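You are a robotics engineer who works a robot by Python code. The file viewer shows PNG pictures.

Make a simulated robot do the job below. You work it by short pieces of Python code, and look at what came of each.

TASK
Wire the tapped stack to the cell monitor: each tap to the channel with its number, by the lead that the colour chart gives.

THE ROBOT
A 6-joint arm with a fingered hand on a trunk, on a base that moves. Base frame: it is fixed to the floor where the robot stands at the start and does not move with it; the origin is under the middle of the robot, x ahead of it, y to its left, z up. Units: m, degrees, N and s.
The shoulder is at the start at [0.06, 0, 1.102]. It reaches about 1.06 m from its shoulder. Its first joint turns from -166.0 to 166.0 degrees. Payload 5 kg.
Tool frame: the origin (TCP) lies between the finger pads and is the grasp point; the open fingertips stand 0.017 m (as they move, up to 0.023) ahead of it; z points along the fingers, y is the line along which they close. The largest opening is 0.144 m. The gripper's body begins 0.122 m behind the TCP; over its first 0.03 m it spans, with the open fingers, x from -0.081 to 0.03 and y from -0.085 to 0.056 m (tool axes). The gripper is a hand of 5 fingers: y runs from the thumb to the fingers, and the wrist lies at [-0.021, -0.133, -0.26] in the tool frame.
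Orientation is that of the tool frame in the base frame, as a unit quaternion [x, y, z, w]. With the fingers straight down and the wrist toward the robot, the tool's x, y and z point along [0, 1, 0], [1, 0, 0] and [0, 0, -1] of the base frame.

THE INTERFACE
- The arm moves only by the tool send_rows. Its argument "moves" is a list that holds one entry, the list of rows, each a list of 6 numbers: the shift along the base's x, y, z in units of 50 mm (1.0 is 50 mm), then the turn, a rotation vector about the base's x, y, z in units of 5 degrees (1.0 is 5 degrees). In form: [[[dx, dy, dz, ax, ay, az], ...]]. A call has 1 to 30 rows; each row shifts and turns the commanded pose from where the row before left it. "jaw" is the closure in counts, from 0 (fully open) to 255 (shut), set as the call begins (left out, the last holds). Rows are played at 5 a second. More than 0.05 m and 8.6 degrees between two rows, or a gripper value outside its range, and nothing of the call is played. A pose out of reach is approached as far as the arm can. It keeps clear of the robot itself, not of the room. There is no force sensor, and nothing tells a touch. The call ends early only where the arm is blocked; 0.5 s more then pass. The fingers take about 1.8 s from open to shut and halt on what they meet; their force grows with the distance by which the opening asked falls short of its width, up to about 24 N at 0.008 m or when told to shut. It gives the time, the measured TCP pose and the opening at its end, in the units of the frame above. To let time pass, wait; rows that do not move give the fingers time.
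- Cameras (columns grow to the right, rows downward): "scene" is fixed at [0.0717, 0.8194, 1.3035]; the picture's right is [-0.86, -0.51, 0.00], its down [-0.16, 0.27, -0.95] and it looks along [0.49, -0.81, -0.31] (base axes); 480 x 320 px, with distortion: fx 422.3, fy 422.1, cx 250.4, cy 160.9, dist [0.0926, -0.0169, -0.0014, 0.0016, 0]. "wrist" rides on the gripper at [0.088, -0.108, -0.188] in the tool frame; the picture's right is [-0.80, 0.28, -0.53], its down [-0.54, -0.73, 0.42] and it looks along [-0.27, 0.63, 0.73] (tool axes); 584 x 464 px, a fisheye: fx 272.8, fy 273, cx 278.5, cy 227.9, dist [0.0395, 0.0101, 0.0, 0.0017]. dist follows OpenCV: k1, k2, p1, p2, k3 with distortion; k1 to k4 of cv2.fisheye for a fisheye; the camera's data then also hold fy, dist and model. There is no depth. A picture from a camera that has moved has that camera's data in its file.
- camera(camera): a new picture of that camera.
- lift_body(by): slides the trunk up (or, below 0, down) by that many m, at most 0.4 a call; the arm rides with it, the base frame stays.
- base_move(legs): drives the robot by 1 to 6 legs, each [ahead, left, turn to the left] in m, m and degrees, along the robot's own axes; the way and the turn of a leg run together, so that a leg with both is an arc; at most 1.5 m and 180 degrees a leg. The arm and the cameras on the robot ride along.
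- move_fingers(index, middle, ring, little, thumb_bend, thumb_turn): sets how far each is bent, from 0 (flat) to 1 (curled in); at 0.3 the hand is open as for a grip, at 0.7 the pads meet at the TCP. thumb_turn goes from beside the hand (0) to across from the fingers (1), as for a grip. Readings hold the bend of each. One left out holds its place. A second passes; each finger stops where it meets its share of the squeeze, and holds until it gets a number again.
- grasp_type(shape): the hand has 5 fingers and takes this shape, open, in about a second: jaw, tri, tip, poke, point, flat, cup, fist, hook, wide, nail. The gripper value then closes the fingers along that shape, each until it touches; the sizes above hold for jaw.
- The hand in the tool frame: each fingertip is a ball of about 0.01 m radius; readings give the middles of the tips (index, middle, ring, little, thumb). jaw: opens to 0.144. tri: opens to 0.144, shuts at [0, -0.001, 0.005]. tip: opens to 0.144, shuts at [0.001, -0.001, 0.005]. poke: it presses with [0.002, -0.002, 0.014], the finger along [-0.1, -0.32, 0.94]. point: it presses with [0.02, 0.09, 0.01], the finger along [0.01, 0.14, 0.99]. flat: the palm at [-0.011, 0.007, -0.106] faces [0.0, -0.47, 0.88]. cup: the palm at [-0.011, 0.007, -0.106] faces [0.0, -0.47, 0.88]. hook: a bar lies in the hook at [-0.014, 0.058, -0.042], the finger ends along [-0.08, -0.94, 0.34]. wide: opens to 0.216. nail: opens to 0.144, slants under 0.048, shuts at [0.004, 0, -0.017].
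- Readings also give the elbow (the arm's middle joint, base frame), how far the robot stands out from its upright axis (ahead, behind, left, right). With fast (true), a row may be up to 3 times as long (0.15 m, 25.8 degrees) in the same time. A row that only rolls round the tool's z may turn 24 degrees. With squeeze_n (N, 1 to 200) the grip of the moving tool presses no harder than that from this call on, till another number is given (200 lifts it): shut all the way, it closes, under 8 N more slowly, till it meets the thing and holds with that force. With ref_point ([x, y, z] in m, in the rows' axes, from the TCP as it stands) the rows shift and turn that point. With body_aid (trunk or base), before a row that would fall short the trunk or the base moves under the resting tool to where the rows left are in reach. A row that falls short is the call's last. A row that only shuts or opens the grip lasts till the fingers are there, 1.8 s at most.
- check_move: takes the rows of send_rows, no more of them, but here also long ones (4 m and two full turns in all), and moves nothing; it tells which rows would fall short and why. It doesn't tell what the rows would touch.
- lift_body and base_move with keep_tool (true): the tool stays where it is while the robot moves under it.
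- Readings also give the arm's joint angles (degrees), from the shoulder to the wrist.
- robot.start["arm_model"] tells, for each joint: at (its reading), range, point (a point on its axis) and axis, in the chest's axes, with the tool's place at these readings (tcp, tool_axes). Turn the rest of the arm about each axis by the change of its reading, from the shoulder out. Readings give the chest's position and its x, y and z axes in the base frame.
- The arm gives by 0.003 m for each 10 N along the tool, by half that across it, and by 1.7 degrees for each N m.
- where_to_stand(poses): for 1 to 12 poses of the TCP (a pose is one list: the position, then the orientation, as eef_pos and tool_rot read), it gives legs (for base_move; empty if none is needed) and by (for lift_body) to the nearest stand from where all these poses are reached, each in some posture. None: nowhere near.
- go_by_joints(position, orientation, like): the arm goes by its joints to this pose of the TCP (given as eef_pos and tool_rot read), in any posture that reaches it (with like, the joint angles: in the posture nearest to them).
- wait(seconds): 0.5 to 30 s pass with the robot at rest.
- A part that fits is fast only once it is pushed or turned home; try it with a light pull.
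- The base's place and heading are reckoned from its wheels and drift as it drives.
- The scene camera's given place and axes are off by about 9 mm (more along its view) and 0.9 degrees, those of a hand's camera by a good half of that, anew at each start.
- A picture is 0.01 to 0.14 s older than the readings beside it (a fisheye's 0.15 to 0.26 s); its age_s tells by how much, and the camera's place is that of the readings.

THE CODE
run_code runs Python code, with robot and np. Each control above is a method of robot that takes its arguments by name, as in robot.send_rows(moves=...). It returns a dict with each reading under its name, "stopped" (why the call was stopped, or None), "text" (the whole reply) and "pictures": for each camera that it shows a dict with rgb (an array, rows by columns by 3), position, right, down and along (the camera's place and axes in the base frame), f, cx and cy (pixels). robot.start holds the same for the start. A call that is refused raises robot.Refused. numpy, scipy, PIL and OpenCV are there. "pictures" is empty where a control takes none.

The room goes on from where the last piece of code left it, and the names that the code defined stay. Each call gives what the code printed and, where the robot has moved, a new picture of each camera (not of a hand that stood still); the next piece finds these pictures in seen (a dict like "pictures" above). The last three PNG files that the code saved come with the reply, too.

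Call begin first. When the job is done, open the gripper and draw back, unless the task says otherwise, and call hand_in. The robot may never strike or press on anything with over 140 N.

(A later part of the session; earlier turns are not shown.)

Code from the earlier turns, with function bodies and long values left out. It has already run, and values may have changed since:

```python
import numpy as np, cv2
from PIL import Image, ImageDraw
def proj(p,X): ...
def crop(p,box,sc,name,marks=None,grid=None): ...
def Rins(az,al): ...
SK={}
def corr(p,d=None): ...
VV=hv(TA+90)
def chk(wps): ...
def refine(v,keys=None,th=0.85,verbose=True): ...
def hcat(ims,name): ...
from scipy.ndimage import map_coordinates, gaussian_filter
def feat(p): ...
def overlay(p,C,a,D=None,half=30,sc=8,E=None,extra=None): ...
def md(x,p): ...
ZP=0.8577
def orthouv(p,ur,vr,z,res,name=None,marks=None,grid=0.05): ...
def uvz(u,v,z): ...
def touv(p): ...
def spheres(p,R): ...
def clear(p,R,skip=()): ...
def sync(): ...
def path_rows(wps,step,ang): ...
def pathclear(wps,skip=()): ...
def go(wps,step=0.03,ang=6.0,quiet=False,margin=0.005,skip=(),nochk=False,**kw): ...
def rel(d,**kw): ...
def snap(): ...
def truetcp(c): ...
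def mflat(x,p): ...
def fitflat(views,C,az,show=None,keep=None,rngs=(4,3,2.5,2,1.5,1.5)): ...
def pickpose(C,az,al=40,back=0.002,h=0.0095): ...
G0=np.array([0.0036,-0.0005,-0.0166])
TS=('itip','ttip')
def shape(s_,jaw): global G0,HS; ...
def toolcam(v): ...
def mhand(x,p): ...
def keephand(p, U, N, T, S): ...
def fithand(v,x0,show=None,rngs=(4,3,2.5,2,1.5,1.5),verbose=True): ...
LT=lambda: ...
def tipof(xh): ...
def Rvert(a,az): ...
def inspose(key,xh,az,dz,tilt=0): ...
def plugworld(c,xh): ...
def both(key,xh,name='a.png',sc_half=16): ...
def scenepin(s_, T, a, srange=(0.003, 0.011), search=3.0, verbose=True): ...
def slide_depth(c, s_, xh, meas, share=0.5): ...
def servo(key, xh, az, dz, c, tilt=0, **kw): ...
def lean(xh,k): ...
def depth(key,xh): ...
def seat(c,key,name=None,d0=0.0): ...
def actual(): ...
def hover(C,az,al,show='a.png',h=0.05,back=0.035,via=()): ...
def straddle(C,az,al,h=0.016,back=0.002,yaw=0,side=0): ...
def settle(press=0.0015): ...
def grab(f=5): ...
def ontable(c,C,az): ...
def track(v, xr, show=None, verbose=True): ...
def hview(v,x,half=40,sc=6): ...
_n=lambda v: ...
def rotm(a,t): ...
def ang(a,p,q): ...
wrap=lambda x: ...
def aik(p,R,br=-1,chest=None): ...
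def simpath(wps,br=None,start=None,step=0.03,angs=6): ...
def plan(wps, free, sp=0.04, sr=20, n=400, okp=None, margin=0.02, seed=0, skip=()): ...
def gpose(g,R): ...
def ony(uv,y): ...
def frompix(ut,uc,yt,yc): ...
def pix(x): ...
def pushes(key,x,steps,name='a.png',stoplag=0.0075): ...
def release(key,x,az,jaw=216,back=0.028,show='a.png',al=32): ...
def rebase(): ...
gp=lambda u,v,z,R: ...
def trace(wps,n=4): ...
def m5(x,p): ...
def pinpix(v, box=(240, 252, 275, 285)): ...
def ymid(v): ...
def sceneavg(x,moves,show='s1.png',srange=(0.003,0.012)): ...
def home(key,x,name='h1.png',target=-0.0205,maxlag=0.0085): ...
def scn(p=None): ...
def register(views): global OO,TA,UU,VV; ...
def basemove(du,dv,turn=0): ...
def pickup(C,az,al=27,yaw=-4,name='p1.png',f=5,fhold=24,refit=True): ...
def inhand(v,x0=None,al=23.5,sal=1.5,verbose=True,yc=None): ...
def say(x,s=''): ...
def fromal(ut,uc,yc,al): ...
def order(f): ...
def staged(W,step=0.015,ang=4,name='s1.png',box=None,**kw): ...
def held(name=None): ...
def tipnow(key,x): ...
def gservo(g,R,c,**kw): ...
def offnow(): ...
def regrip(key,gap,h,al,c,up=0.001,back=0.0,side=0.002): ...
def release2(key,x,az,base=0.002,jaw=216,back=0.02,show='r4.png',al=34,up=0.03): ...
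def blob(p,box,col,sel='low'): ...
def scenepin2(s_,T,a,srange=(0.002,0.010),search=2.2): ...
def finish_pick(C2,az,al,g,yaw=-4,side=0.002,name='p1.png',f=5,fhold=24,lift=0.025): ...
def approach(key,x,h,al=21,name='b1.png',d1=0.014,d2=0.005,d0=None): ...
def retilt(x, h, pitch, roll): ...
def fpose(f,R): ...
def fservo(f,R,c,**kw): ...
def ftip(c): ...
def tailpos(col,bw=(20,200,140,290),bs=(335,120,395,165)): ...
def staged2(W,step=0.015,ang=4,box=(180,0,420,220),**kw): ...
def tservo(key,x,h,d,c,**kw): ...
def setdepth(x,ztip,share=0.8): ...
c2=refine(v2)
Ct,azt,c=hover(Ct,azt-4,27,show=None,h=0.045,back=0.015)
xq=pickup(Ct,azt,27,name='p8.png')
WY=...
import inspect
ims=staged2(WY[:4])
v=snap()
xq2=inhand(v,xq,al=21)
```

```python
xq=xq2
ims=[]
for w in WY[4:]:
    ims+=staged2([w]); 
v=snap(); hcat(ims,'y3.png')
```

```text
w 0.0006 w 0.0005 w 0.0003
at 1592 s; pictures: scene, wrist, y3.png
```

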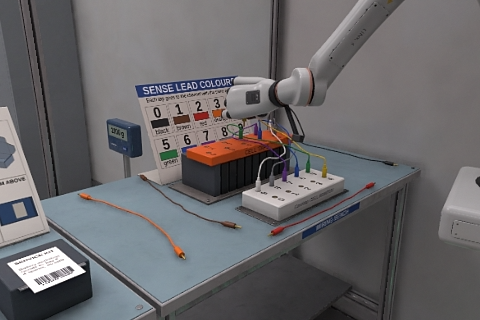

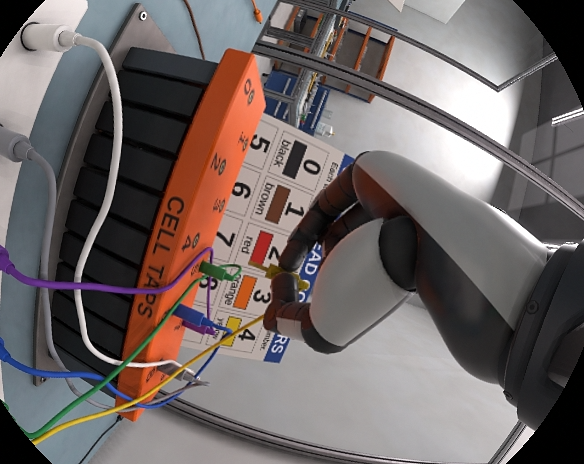

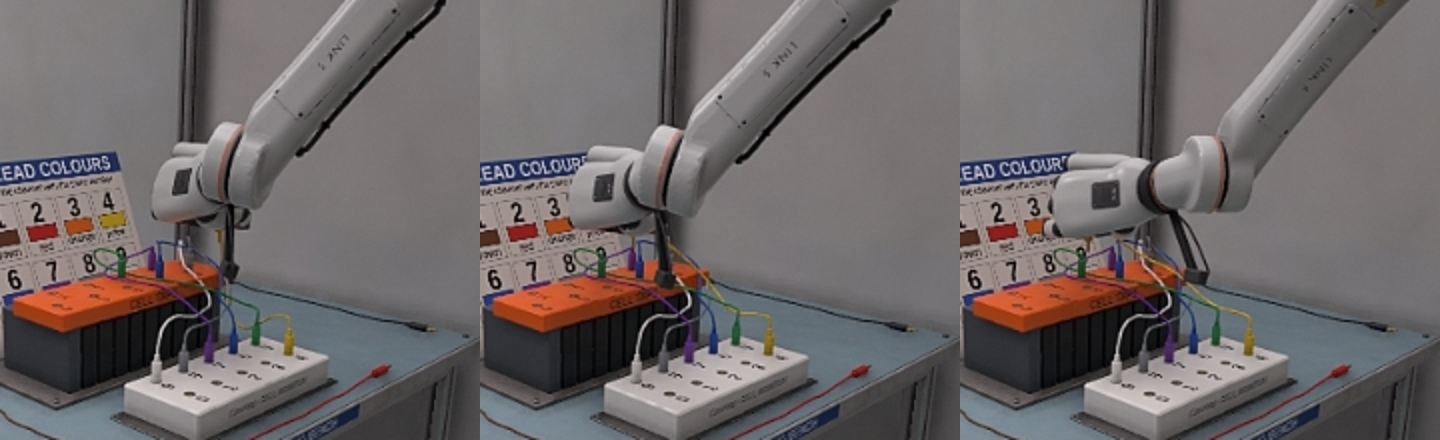

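```python
c=refine(v); xq=inhand(v,xq,al=20.5)
print(proj(c,SK['T4']))
hcat([crop(v,(160,200,320,400),4,None),crop(scn(),(200,90,330,190),7,None)],'y4.png')
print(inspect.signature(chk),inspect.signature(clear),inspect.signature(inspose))
for h in (-40,-45,-50,-55):
    p,R=inspose('T4',xq,h,-0.013); print(h,clear(p,R))
print(TS)
```

```text
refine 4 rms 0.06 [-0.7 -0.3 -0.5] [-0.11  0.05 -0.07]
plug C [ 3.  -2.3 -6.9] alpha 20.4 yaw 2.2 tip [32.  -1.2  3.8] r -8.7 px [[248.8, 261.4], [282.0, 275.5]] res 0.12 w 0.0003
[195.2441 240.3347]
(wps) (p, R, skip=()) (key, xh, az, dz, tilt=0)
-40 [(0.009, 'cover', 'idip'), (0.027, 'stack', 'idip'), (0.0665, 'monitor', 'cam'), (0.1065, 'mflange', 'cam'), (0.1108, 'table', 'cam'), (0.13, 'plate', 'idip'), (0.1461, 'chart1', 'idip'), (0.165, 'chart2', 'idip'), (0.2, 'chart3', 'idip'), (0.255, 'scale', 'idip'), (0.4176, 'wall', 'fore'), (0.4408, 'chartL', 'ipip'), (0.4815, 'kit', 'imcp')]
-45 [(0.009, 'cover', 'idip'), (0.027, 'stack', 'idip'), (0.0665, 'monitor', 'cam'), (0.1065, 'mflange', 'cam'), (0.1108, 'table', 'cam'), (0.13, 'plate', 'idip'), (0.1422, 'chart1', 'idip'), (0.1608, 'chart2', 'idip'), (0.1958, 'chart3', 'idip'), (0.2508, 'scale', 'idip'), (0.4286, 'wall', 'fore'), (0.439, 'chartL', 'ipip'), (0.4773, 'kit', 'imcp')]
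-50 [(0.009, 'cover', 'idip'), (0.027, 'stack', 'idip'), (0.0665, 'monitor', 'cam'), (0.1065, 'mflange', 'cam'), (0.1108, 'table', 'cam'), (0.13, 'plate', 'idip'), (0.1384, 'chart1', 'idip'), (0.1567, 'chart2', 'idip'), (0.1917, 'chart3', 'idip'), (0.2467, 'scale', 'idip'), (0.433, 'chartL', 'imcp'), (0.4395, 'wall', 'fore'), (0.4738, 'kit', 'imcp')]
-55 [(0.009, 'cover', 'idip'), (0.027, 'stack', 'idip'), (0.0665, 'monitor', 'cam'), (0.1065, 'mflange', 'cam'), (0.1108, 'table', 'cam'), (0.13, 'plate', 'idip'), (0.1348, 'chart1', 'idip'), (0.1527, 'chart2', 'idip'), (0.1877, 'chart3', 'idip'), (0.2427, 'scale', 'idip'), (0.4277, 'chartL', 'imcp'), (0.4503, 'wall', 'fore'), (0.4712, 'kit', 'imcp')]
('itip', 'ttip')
at 1592 s; pictures: y4.png
```

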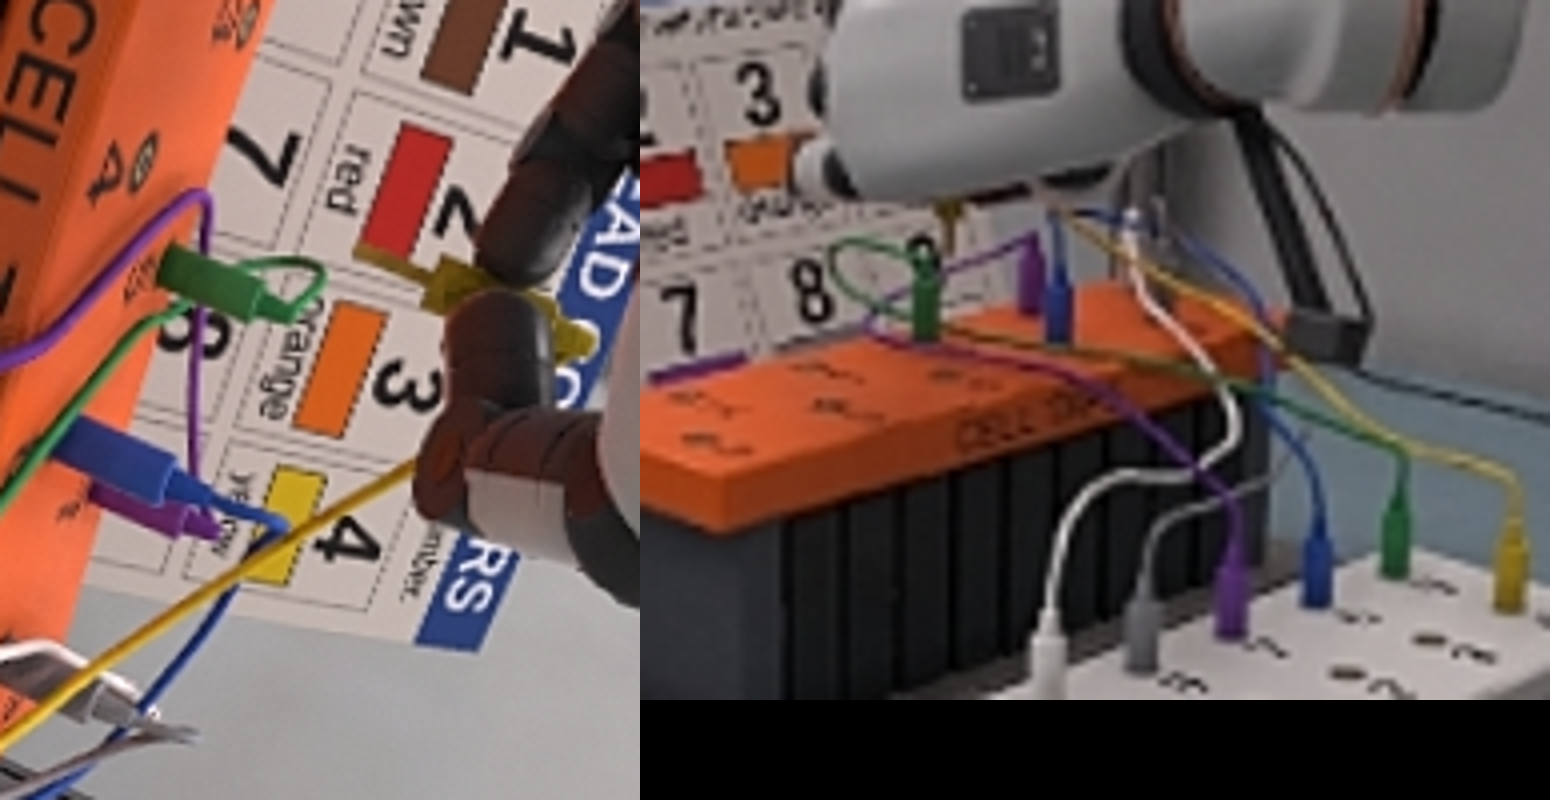

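```python
h=-50
xq,c,s_,meas=approach('T4',xq,h,al=20.5,name='y5.png',d0=0.03)
```

```text
t 1595.6 uvz [ 0.737  -0.0537  1.0134] err [1.4 6.5 2.2] deg 0.8 q [ -9.   28.1 121.3  40.8 -51.8 -79.2] w 0.0003 clr (0.0251, 'cover', 'idip')
plug C [ 2.9 -2.3 -6.1] alpha 23.3 yaw 2.6 tip [31.3 -0.9  6.2] r -6.3 px [[248.4, 262.4], [281.6, 275.8]] res 0.25 w 0.0003
no sockets
tip-socket uvz mm [ 4.17 -1.87  4.11] tilt uv deg [ 2.7 -1. ] w 0.0003
camera uvz [ 0.498 -0.025  1.001]
scene pin offset px 0.90 (contrast 11.6)
at 1597 s; pictures: scene, wrist, y5.png
```

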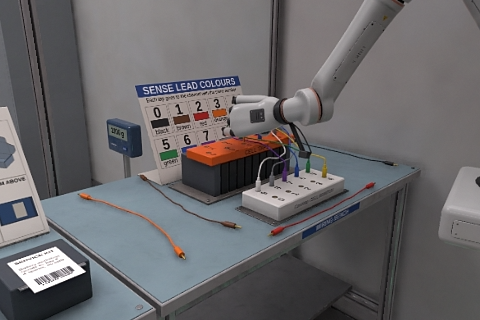

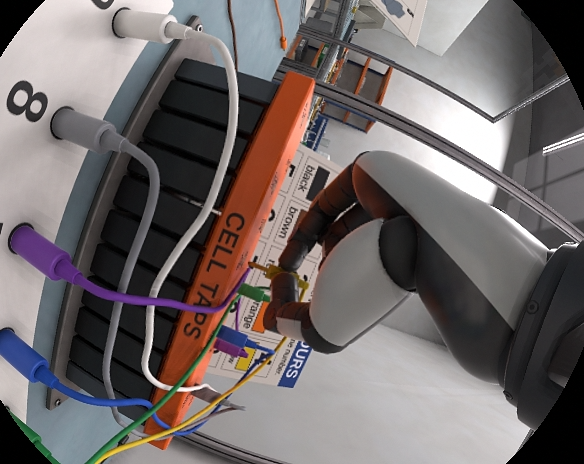

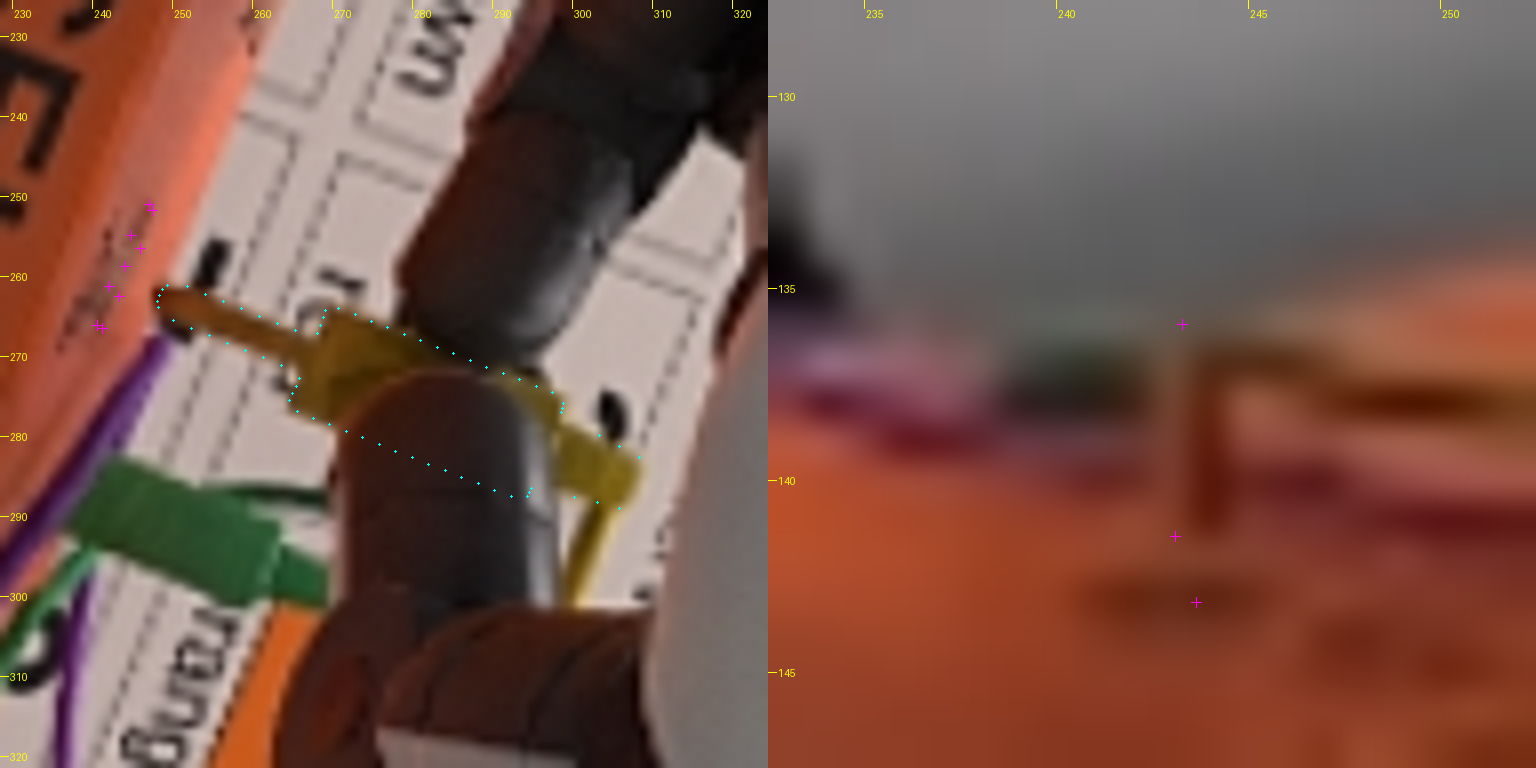

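```python
xq=slide_depth(c,s_,xq,meas)
T,a=plugworld(c,xq); print(np.round((touv(T)-touv(SK['T4']))*1000,1))
servo('T4',xq,h,0.003,c,step=0.003,skip=TS,margin=0)
c,s_=both('T4',xq,'y6.png',sc_half=10)
T,a=plugworld(c,xq); meas=scenepin2(s_,T,a,(0.001,0.006))
```

```text
depth shift -4.5 mm -> C [ 3.3 -3.4 -8. ] alpha 19.6 yaw 0.6 tip [32.4 -3.1  2.4]
[-0.3 -1.3  4.5]
t 1597.3 uvz [ 0.7364 -0.0522  1.0118] err [1.5 7.  1.8] deg 0.7 q [ -9.6  29.  121.6  42.3 -55.4 -77.2] w 0.0004 clr (0.0244, 'cover', 'idip')
no sockets
tip-socket uvz mm [-0.08 -0.    3.5 ] tilt uv deg [0.2 0. ] w 0.0011
scene pin offset px 0.40 (contrast 11.0)
at 1598 s; pictures: scene, wrist, y6.png
```

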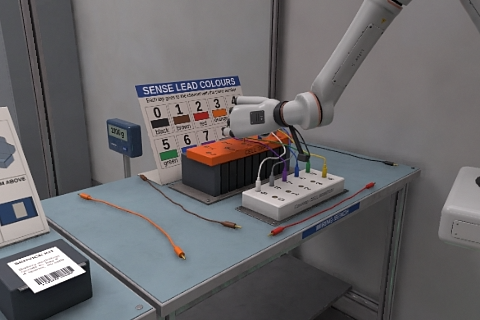

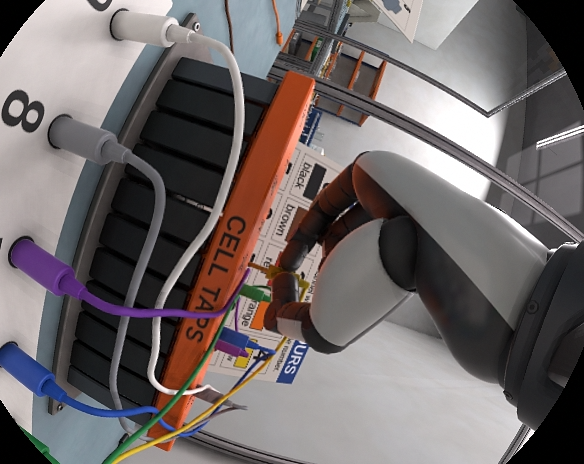

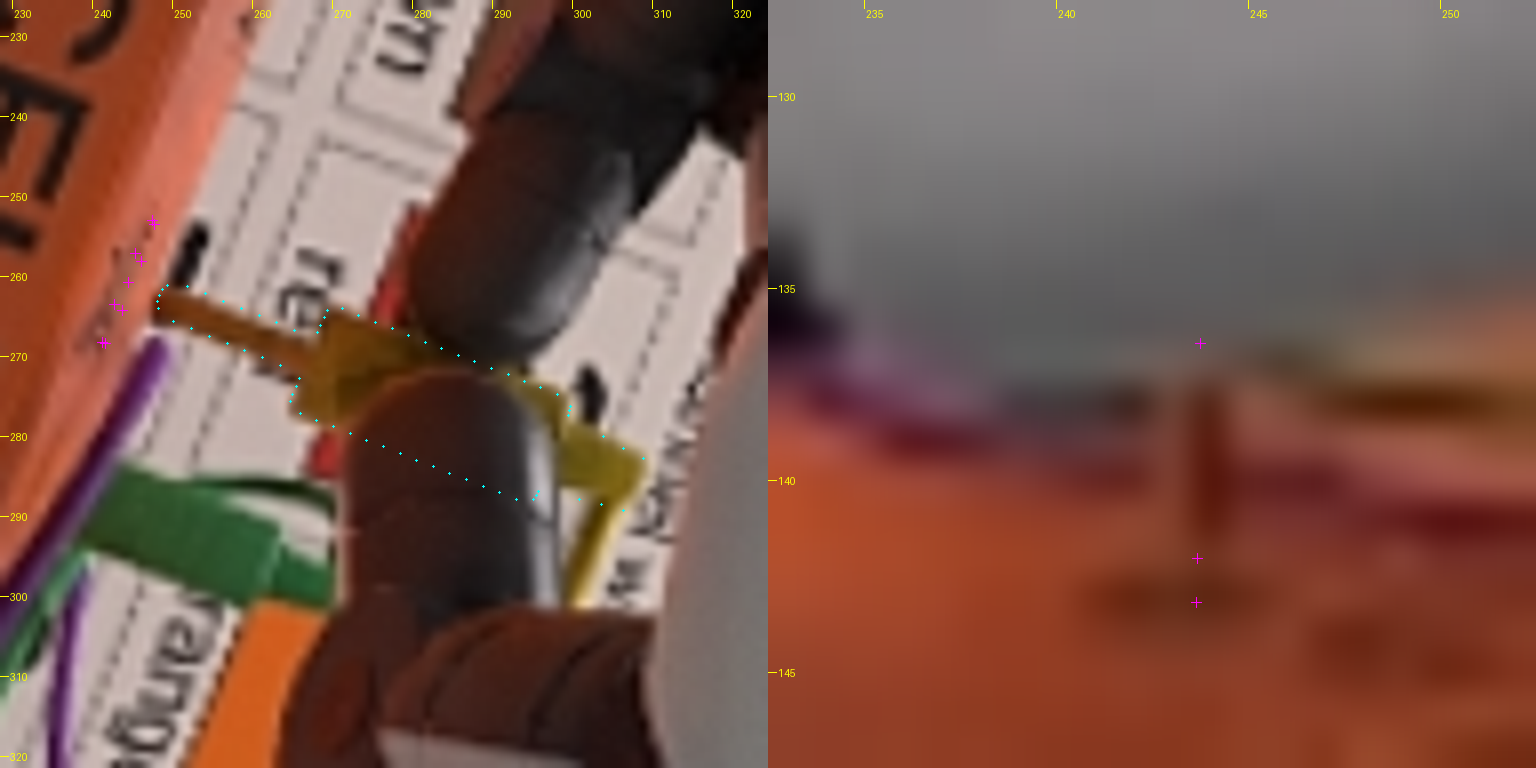

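```python
v=snap(); c=corr(v); x1=inhand(v,xq,al=19.6); x1=setdepth(x1,0.0024)
s_=scn(); T,a=plugworld(c,x1); print(np.round((touv(T)-touv(SK['T4']))*1000,1)); meas=scenepin2(s_,T,a,(0.002,0.008))
L=s_['rgb'].astype(float)@np.array([0.3,0.59,0.11])
for k in ['T0','T1','T2','T3','T4']:
    p=proj(s_,SK[k]); xs=np.arange(-5,5.01,0.5); 
    pr=map_coordinates(L,[np.full_like(xs,p[1]),p[0]+xs],order=1)
    print(k,np.round(p,2),np.round(pr).astype(int))
im=crop(s_,(195,130,260,160),24,None); 
from PIL import ImageDraw
d=ImageDraw.Draw(im)
for k in ['T0','T1','T2','T3','T4']:
    p=(proj(s_,SK[k])+0.5-np.array([195,130]))*24; d.line([p[0]-5,p[1],p[0]+5,p[1]],fill='cyan'); d.line([p[0],p[1]-5,p[0],p[1]+5],fill='cyan')
im.save('y7.png')
```

```text
plug C [ 2.5 -2.2 -6.4] alpha 19.6 yaw -1.5 tip [31.7 -3.   4. ] r -8.5 px [[248.3, 263.4], [282.2, 275.8]] res 0.26 w 0.0011
plug C [ 2.9 -2.9 -7.7] alpha 19.0 yaw -1.9 tip [32.1 -3.9  2.4] r -10.1 px [[248.3, 263.4], [282.5, 275.9]] 
[-0.5 -0.9  3.9]
scene pin offset px 0.20 (contrast 13.3)
T0 [208.33 152.19] [126 126 124 121 109  93  86  85  83  82  83  86  87  88  96 107 117 126 128 126 125]
T1 [206.54 146.28] [131 130 127 122 112 101  95  90  92  95 100 105 101  97 104 111 116 120 121 122 125]
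T2 [226.68 147.5 ] [116 114 111 107 101  92  77  70  77  78  71  64  58  57  64  72  78  83  84  84  83]
T3 [224.16 142.05] [125 123 120 112 104  95  89  92  94  92  89  83  78  75  78  93 105 110 114 112 112]
T4 [243.66 143.2 ] [87 87 86 83 75 68 63 60 61 62 59 58 62 66 72 77 79 79 76 73 73]
at 1598 s; pictures: scene, wrist, y7.png
```

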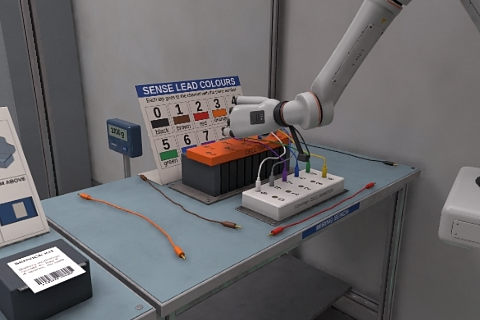

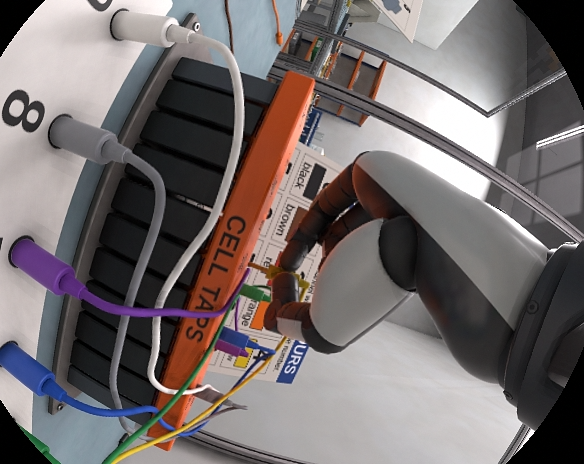

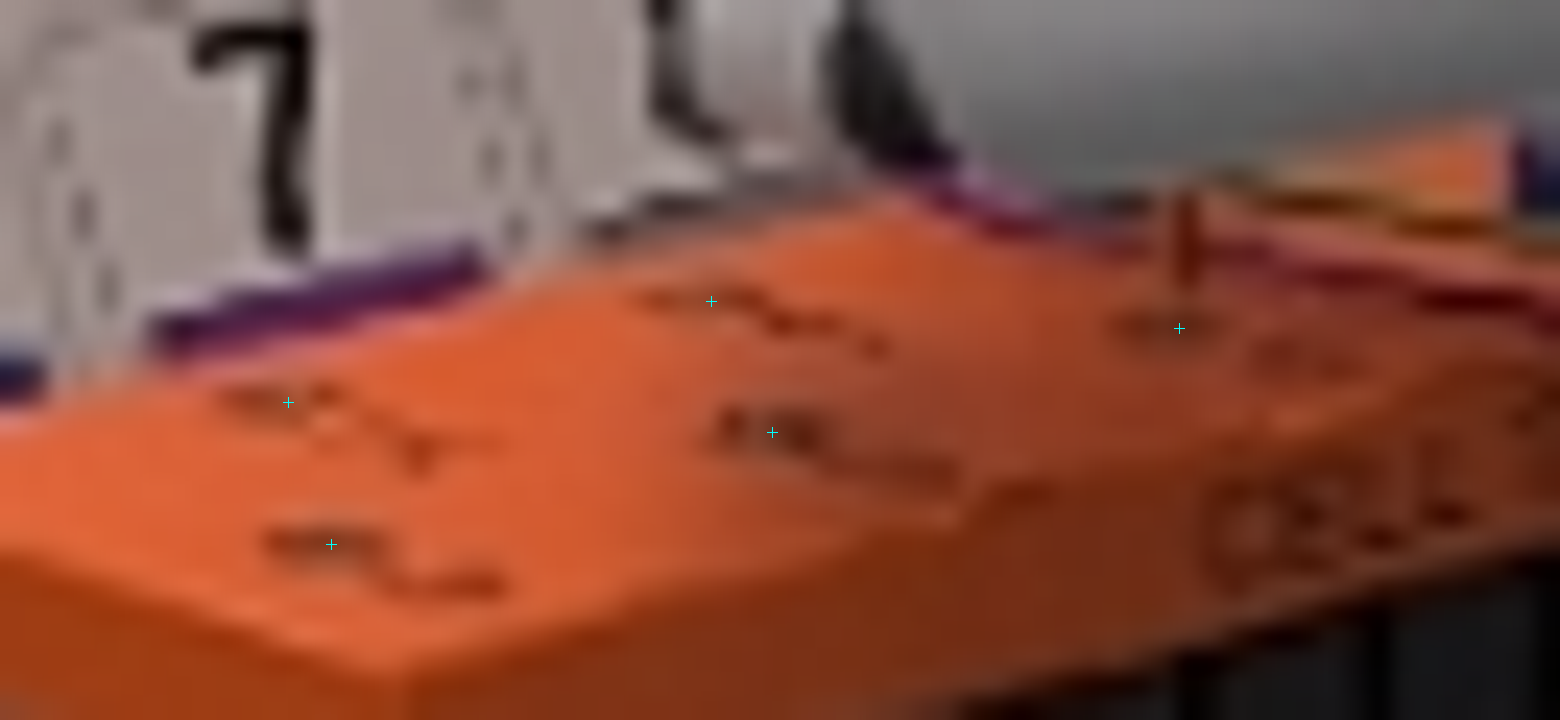

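```python
meas=(meas[0]+np.array([0.3,0]),meas[1],meas[2])
xq=slide_depth(c,s_,x1,meas,share=0.7)
T,a=plugworld(c,xq); print(np.round((touv(T)-touv(SK['T4']))*1000,1))
d=SK['T4']+[0,0,0.0025]-T
rel(d,step=0.002,skip=TS,margin=-0.004,quiet=True)
c,s_=both('T4',xq,'y8.png',sc_half=10)
T,a=plugworld(c,xq); meas=scenepin2(s_,T,a,(0.002,0.008))
```

```text
depth shift -2.6 mm -> C [ 3.3 -3.8 -9.2] alpha 17.8 yaw -2.6 tip [32.8 -5.2  0.2]
[-3.  -0.5  4. ]
no sockets
tip-socket uvz mm [-1.84  2.    2.74] tilt uv deg [-3.1 -1.3] w 0.0012
scene pin offset px -0.60 (contrast 16.1)
at 1600 s; pictures: scene, wrist, y8.png
```

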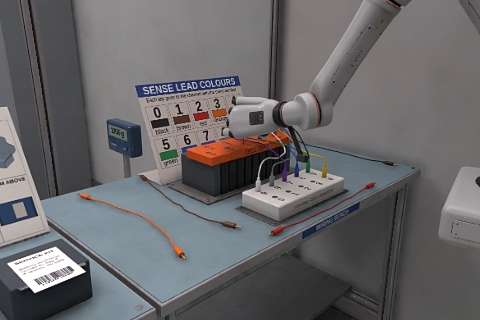

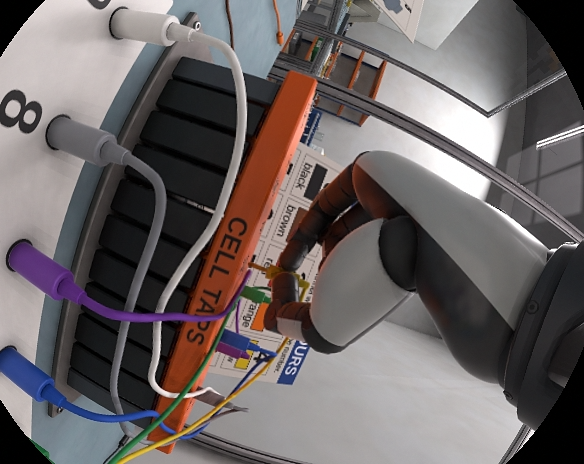

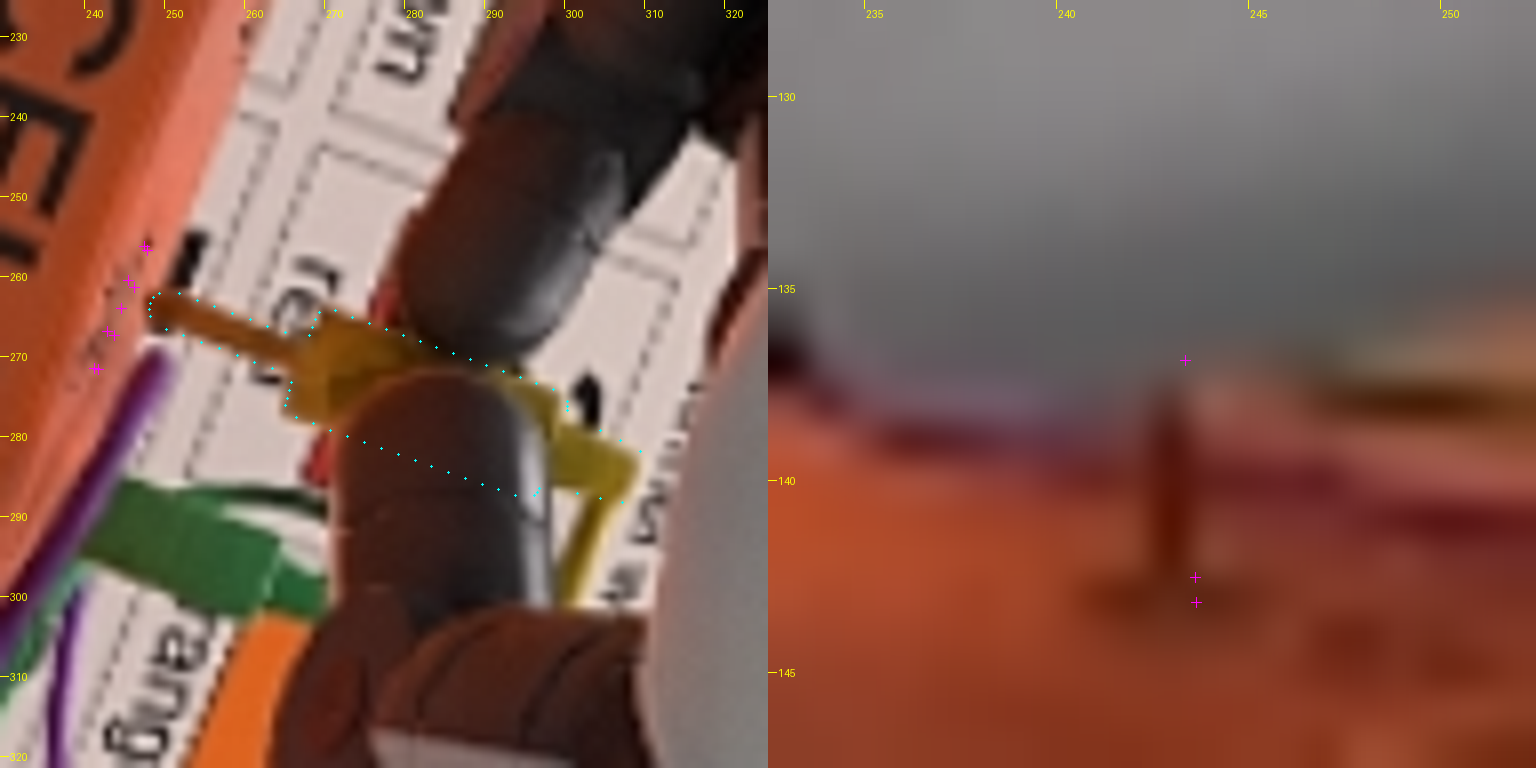

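```python
v=snap(); c=corr(v)
def enh(v,box,sc=20):
    a=v['rgb'][box[1]:box[3],box[0]:box[2]].astype(float)
    r=a[...,0]; lo,hi=np.percentile(r,2),np.percentile(r,70)
    b=np.clip((r-lo)/(hi-lo),0,1)*255
    return Image.fromarray(b.astype(np.uint8)).resize((b.shape[1]*sc,b.shape[0]*sc),Image.BICUBIC).convert('RGB')
hcat([crop(v,(230,245,266,281),20,None),enh(v,(230,245,266,281))],'y9.png')
print(proj(c,SK['T4']),proj(c,SK['T2']),proj(c,SK['T0']))
```

```text
[244.7674 264.1545] [274.7329 189.9359] [303.119  121.4653]
at 1600 s; pictures: scene, wrist, y9.png
```

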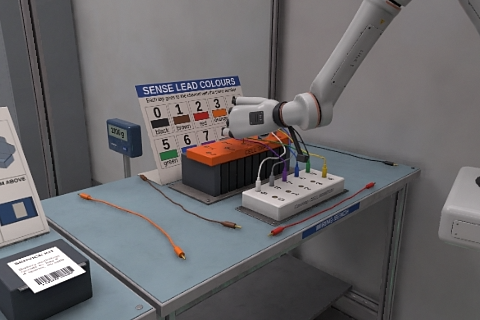

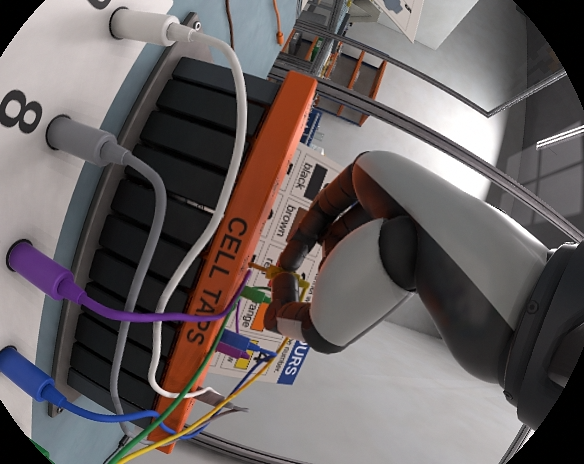

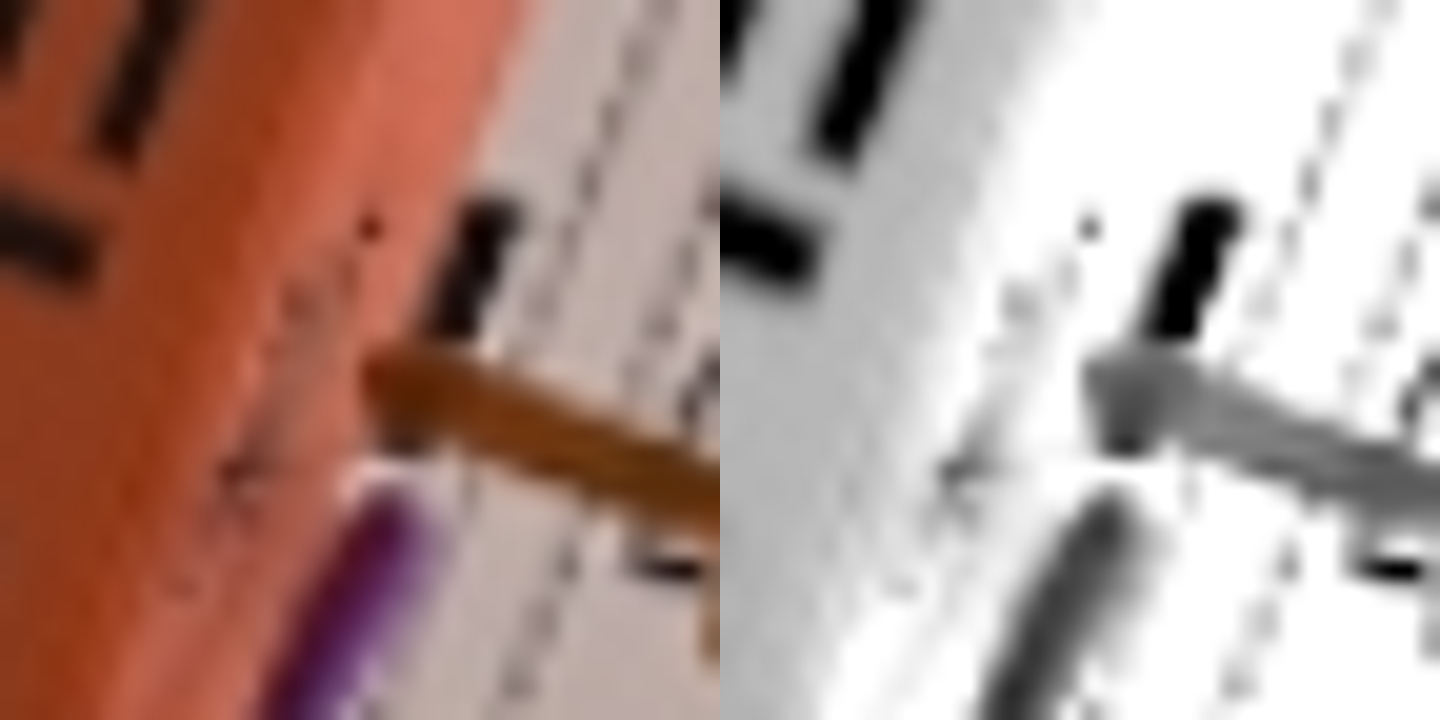

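```python
xq=setdepth(inhand(v,xq,al=19.6,verbose=False),0.0018)
rel(-VV*0.001,step=0.001,skip=TS,margin=-0.004,quiet=True)
z=pushes('T4',xq,[0.003,0.003,0.003],'y10.png')
```

```text
plug C [  4.8  -5.1 -10.3] alpha 23.0 yaw 2.0 tip [33.3 -4.   1.8] r -11.1 px [[247.5, 262.6], [281.6, 276.1]] 
cmd [ 0.7 -6.1 -4.3] read [-0.4 -0.3 -0.2] cam [ 0.2  0.6 -0.1] 0.0012
cmd [ 0.7 -6.1 -7.3] read [-1.2  0.3 -4.8] cam [-1.3  0.  -3.2] 0.0012
cmd [  0.7  -6.1 -10.3] read [-1.8  0.1 -5.9] cam [-1.3 -0.3 -4.9] 0.0005
at 1605 s; pictures: scene, wrist, y10.png
```

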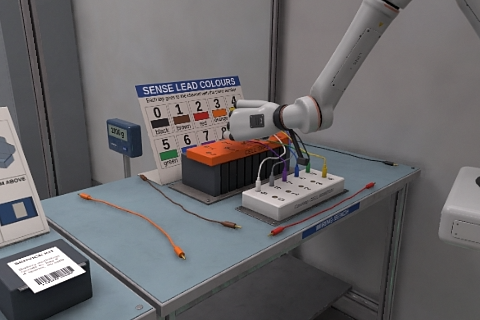

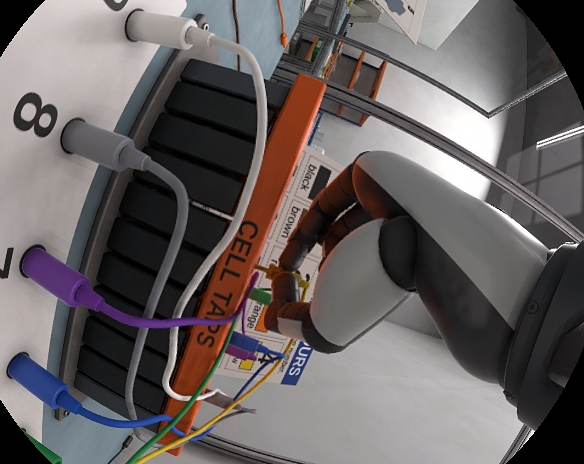

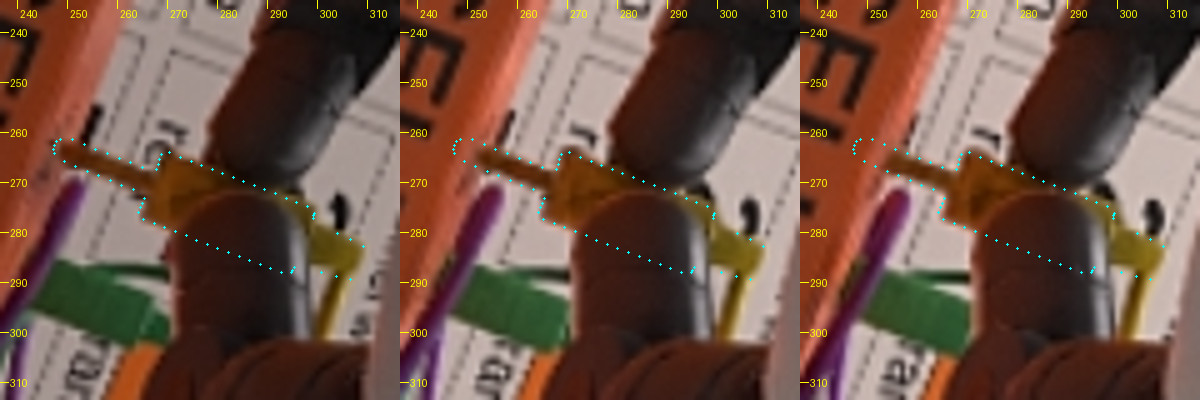

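```python
z=home('T4',xq,'y11.png',maxlag=0.0115)
```

```text
cmd [  0.7  -6.1 -14.3] read [ -0.4   1.2 -10.3] cam [-1.1  0.1 -9.1] 0.0005
cmd [  0.7  -6.1 -18.3] read [ -0.3   0.5 -11.6] cam [ 0.3 -1.1 -9.3] 0.0008
cmd [  0.7  -6.1 -20.8] read [ -0.7   1.4 -13.5] cam [  0.2   1.4 -12.7] 0.0005
cmd [  0.7  -6.1 -23.3] read [ -0.4   1.6 -13.6] cam [ -0.1   1.6 -13.6] 0.0007
cmd [  0.7  -6.1 -25.8] read [ -1.    0.8 -16.3] cam [ -0.6   0.4 -15.7] 0.0007
cmd [  0.7  -6.1 -28.3] read [ -0.9   2.  -16.3] cam [ -0.4   1.2 -16.9] 0.0009
at 1613 s; pictures: scene, wrist, y11.png
```

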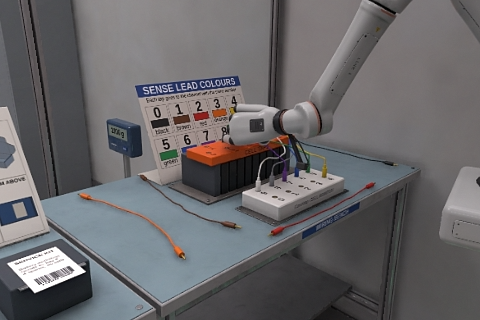

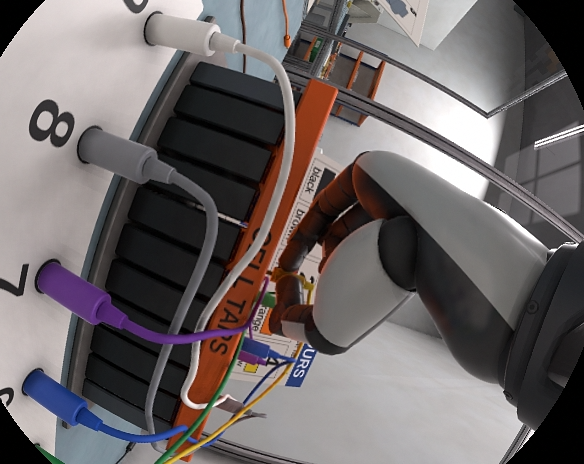

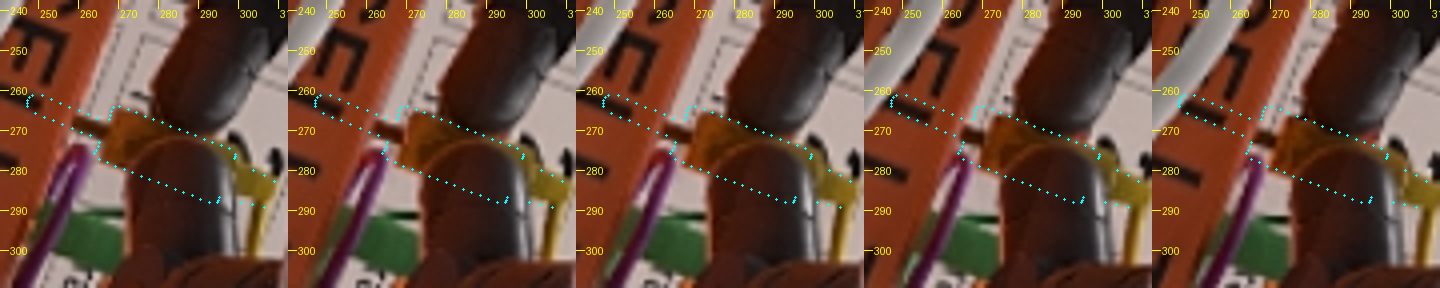

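```python
c=release2('T4',xq,h,base=0.004,show='y12.png',al=30,up=0.012)
im=seat(c,'T4','y13.png',d0=0.005)
```

```text
cmd [  0.7  -6.1 -28.3] read [ -0.9   2.  -16.4] cam [ -0.4   1.2 -16.9] 0.0009
t 1619.3 uvz [ 0.7191 -0.0389  1.0174] err [1.3 5.4 3.4] deg 0.7 q [ -9.6  22.9 121.6  41.6 -38.8 -80.8] w 0.0227 clr (0.0239, 'cover', 'idip')
no sockets
T4 gap mm 0.5 res 0.32
T4 gap mm 4.4 res 0.18
at 1620 s; pictures: scene, wrist, y12.png, y13.png
```

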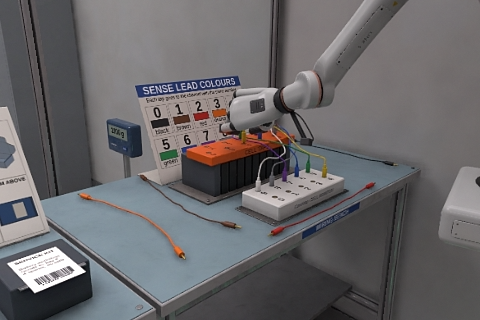

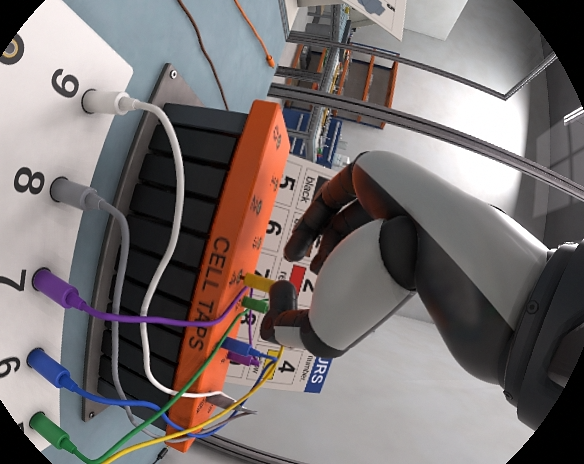

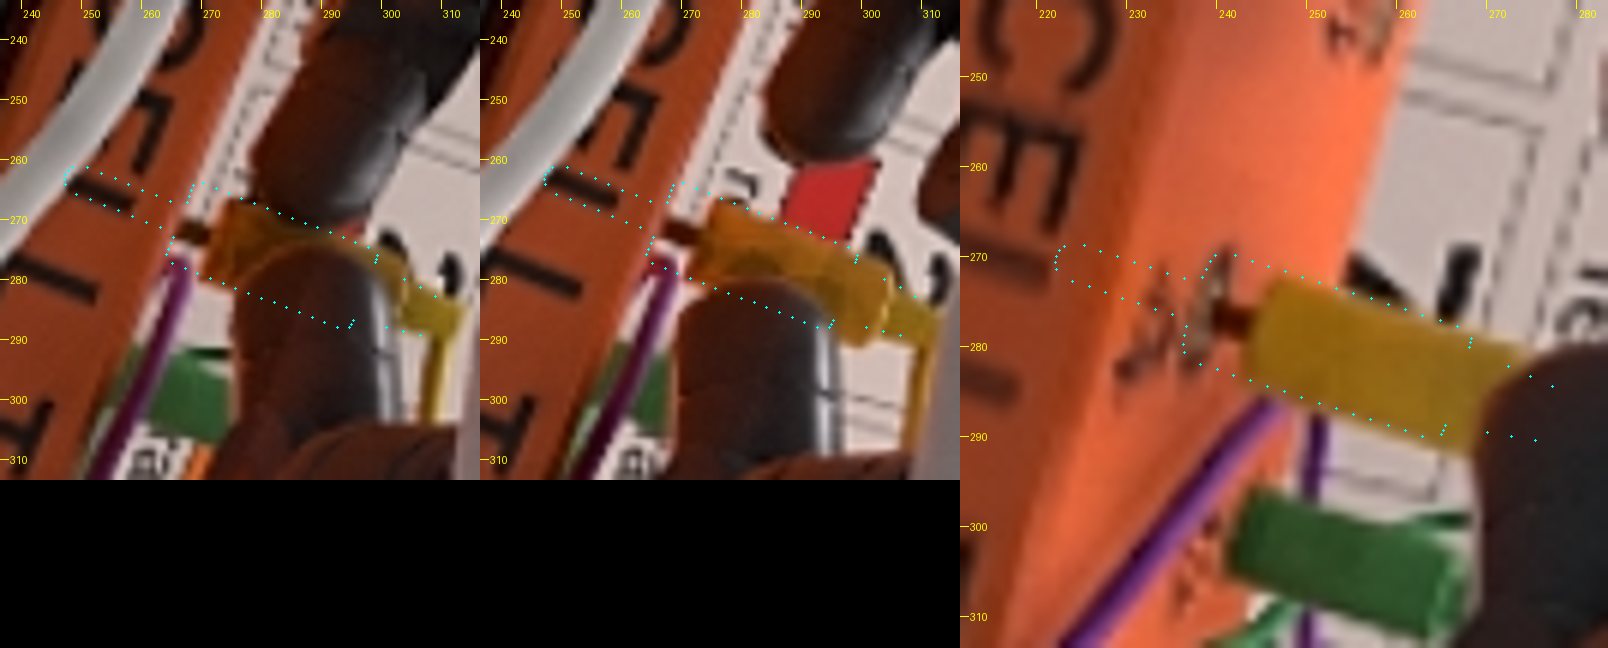

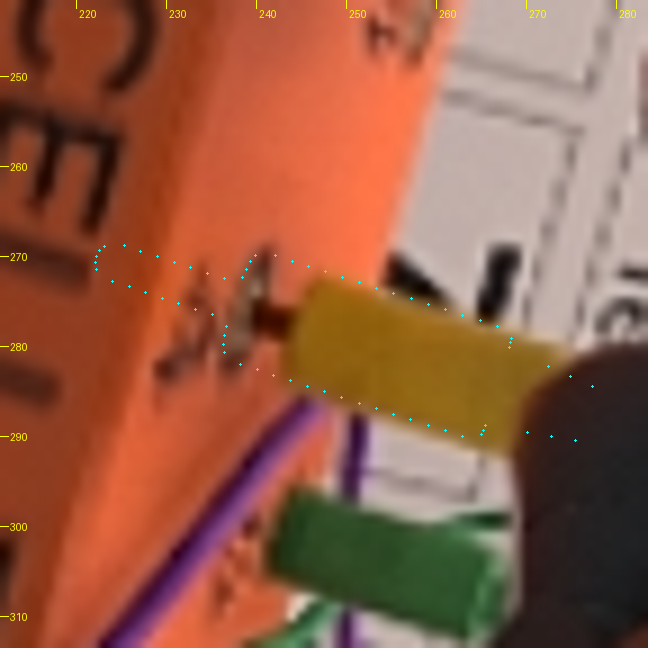

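```python
print(G0)
xr,o0,o1,ims=regrip('T4',0.0044,-50,22,c,up=0.002,back=-0.001)
hcat(ims,'y14.png')
```

```text
[ 0.0036 -0.0005 -0.0166]
no sockets
plug C [  5.7  -1.7 -16.5] alpha 22.2 yaw -0.3 tip [34.3 -1.8 -4.8] r -17.6 px [[250.8, 257.3], [286.0, 270.0]] 
closed 0.0092 [0.0043, 0.0135, -0.0161] [0.0033, -0.0171, -0.0174]
offset free [1.6 5.8 3.2] gripped [2.  5.8 3.1] 0.0073
at 1628 s; pictures: scene, wrist, y14.png
```

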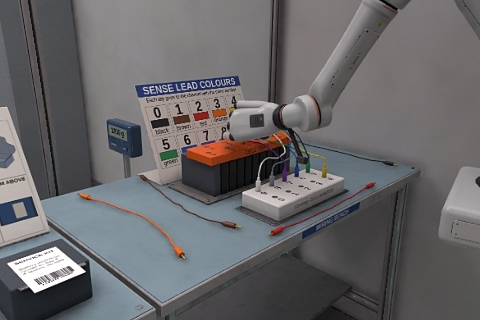

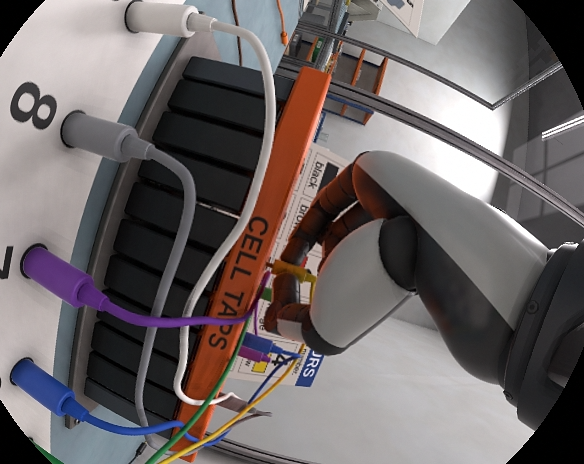

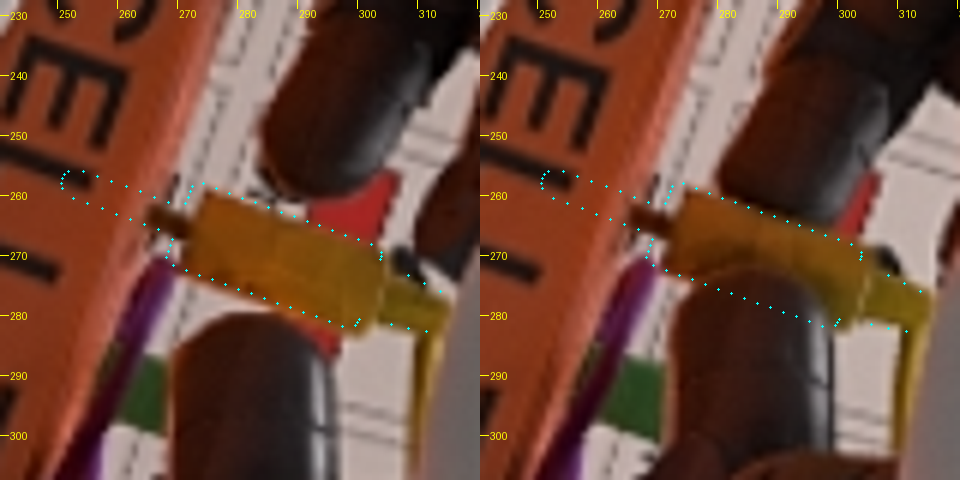

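```python
z=pushes('T4',xr,[0.003,0.003,0.002,0.002],'y15.png',stoplag=0.011)
```

```text
cmd [  0.3  -5.6 -18.8] read [  0.2   0.6 -14.8] cam [  1.6   1.3 -13.7] 0.0073
cmd [  0.3  -5.6 -21.8] read [  1.3   1.5 -13.4] cam [  1.    0.3 -14.2] 0.0076
cmd [  0.3  -5.6 -23.8] read [  1.4   1.5 -13.8] cam [  1.1   0.4 -14.6] 0.0076
cmd [  0.3  -5.6 -25.8] read [ -0.    1.4 -16.3] cam [  1.4   1.2 -14.9] 0.0076
at 1633 s; pictures: scene, wrist, y15.png
```

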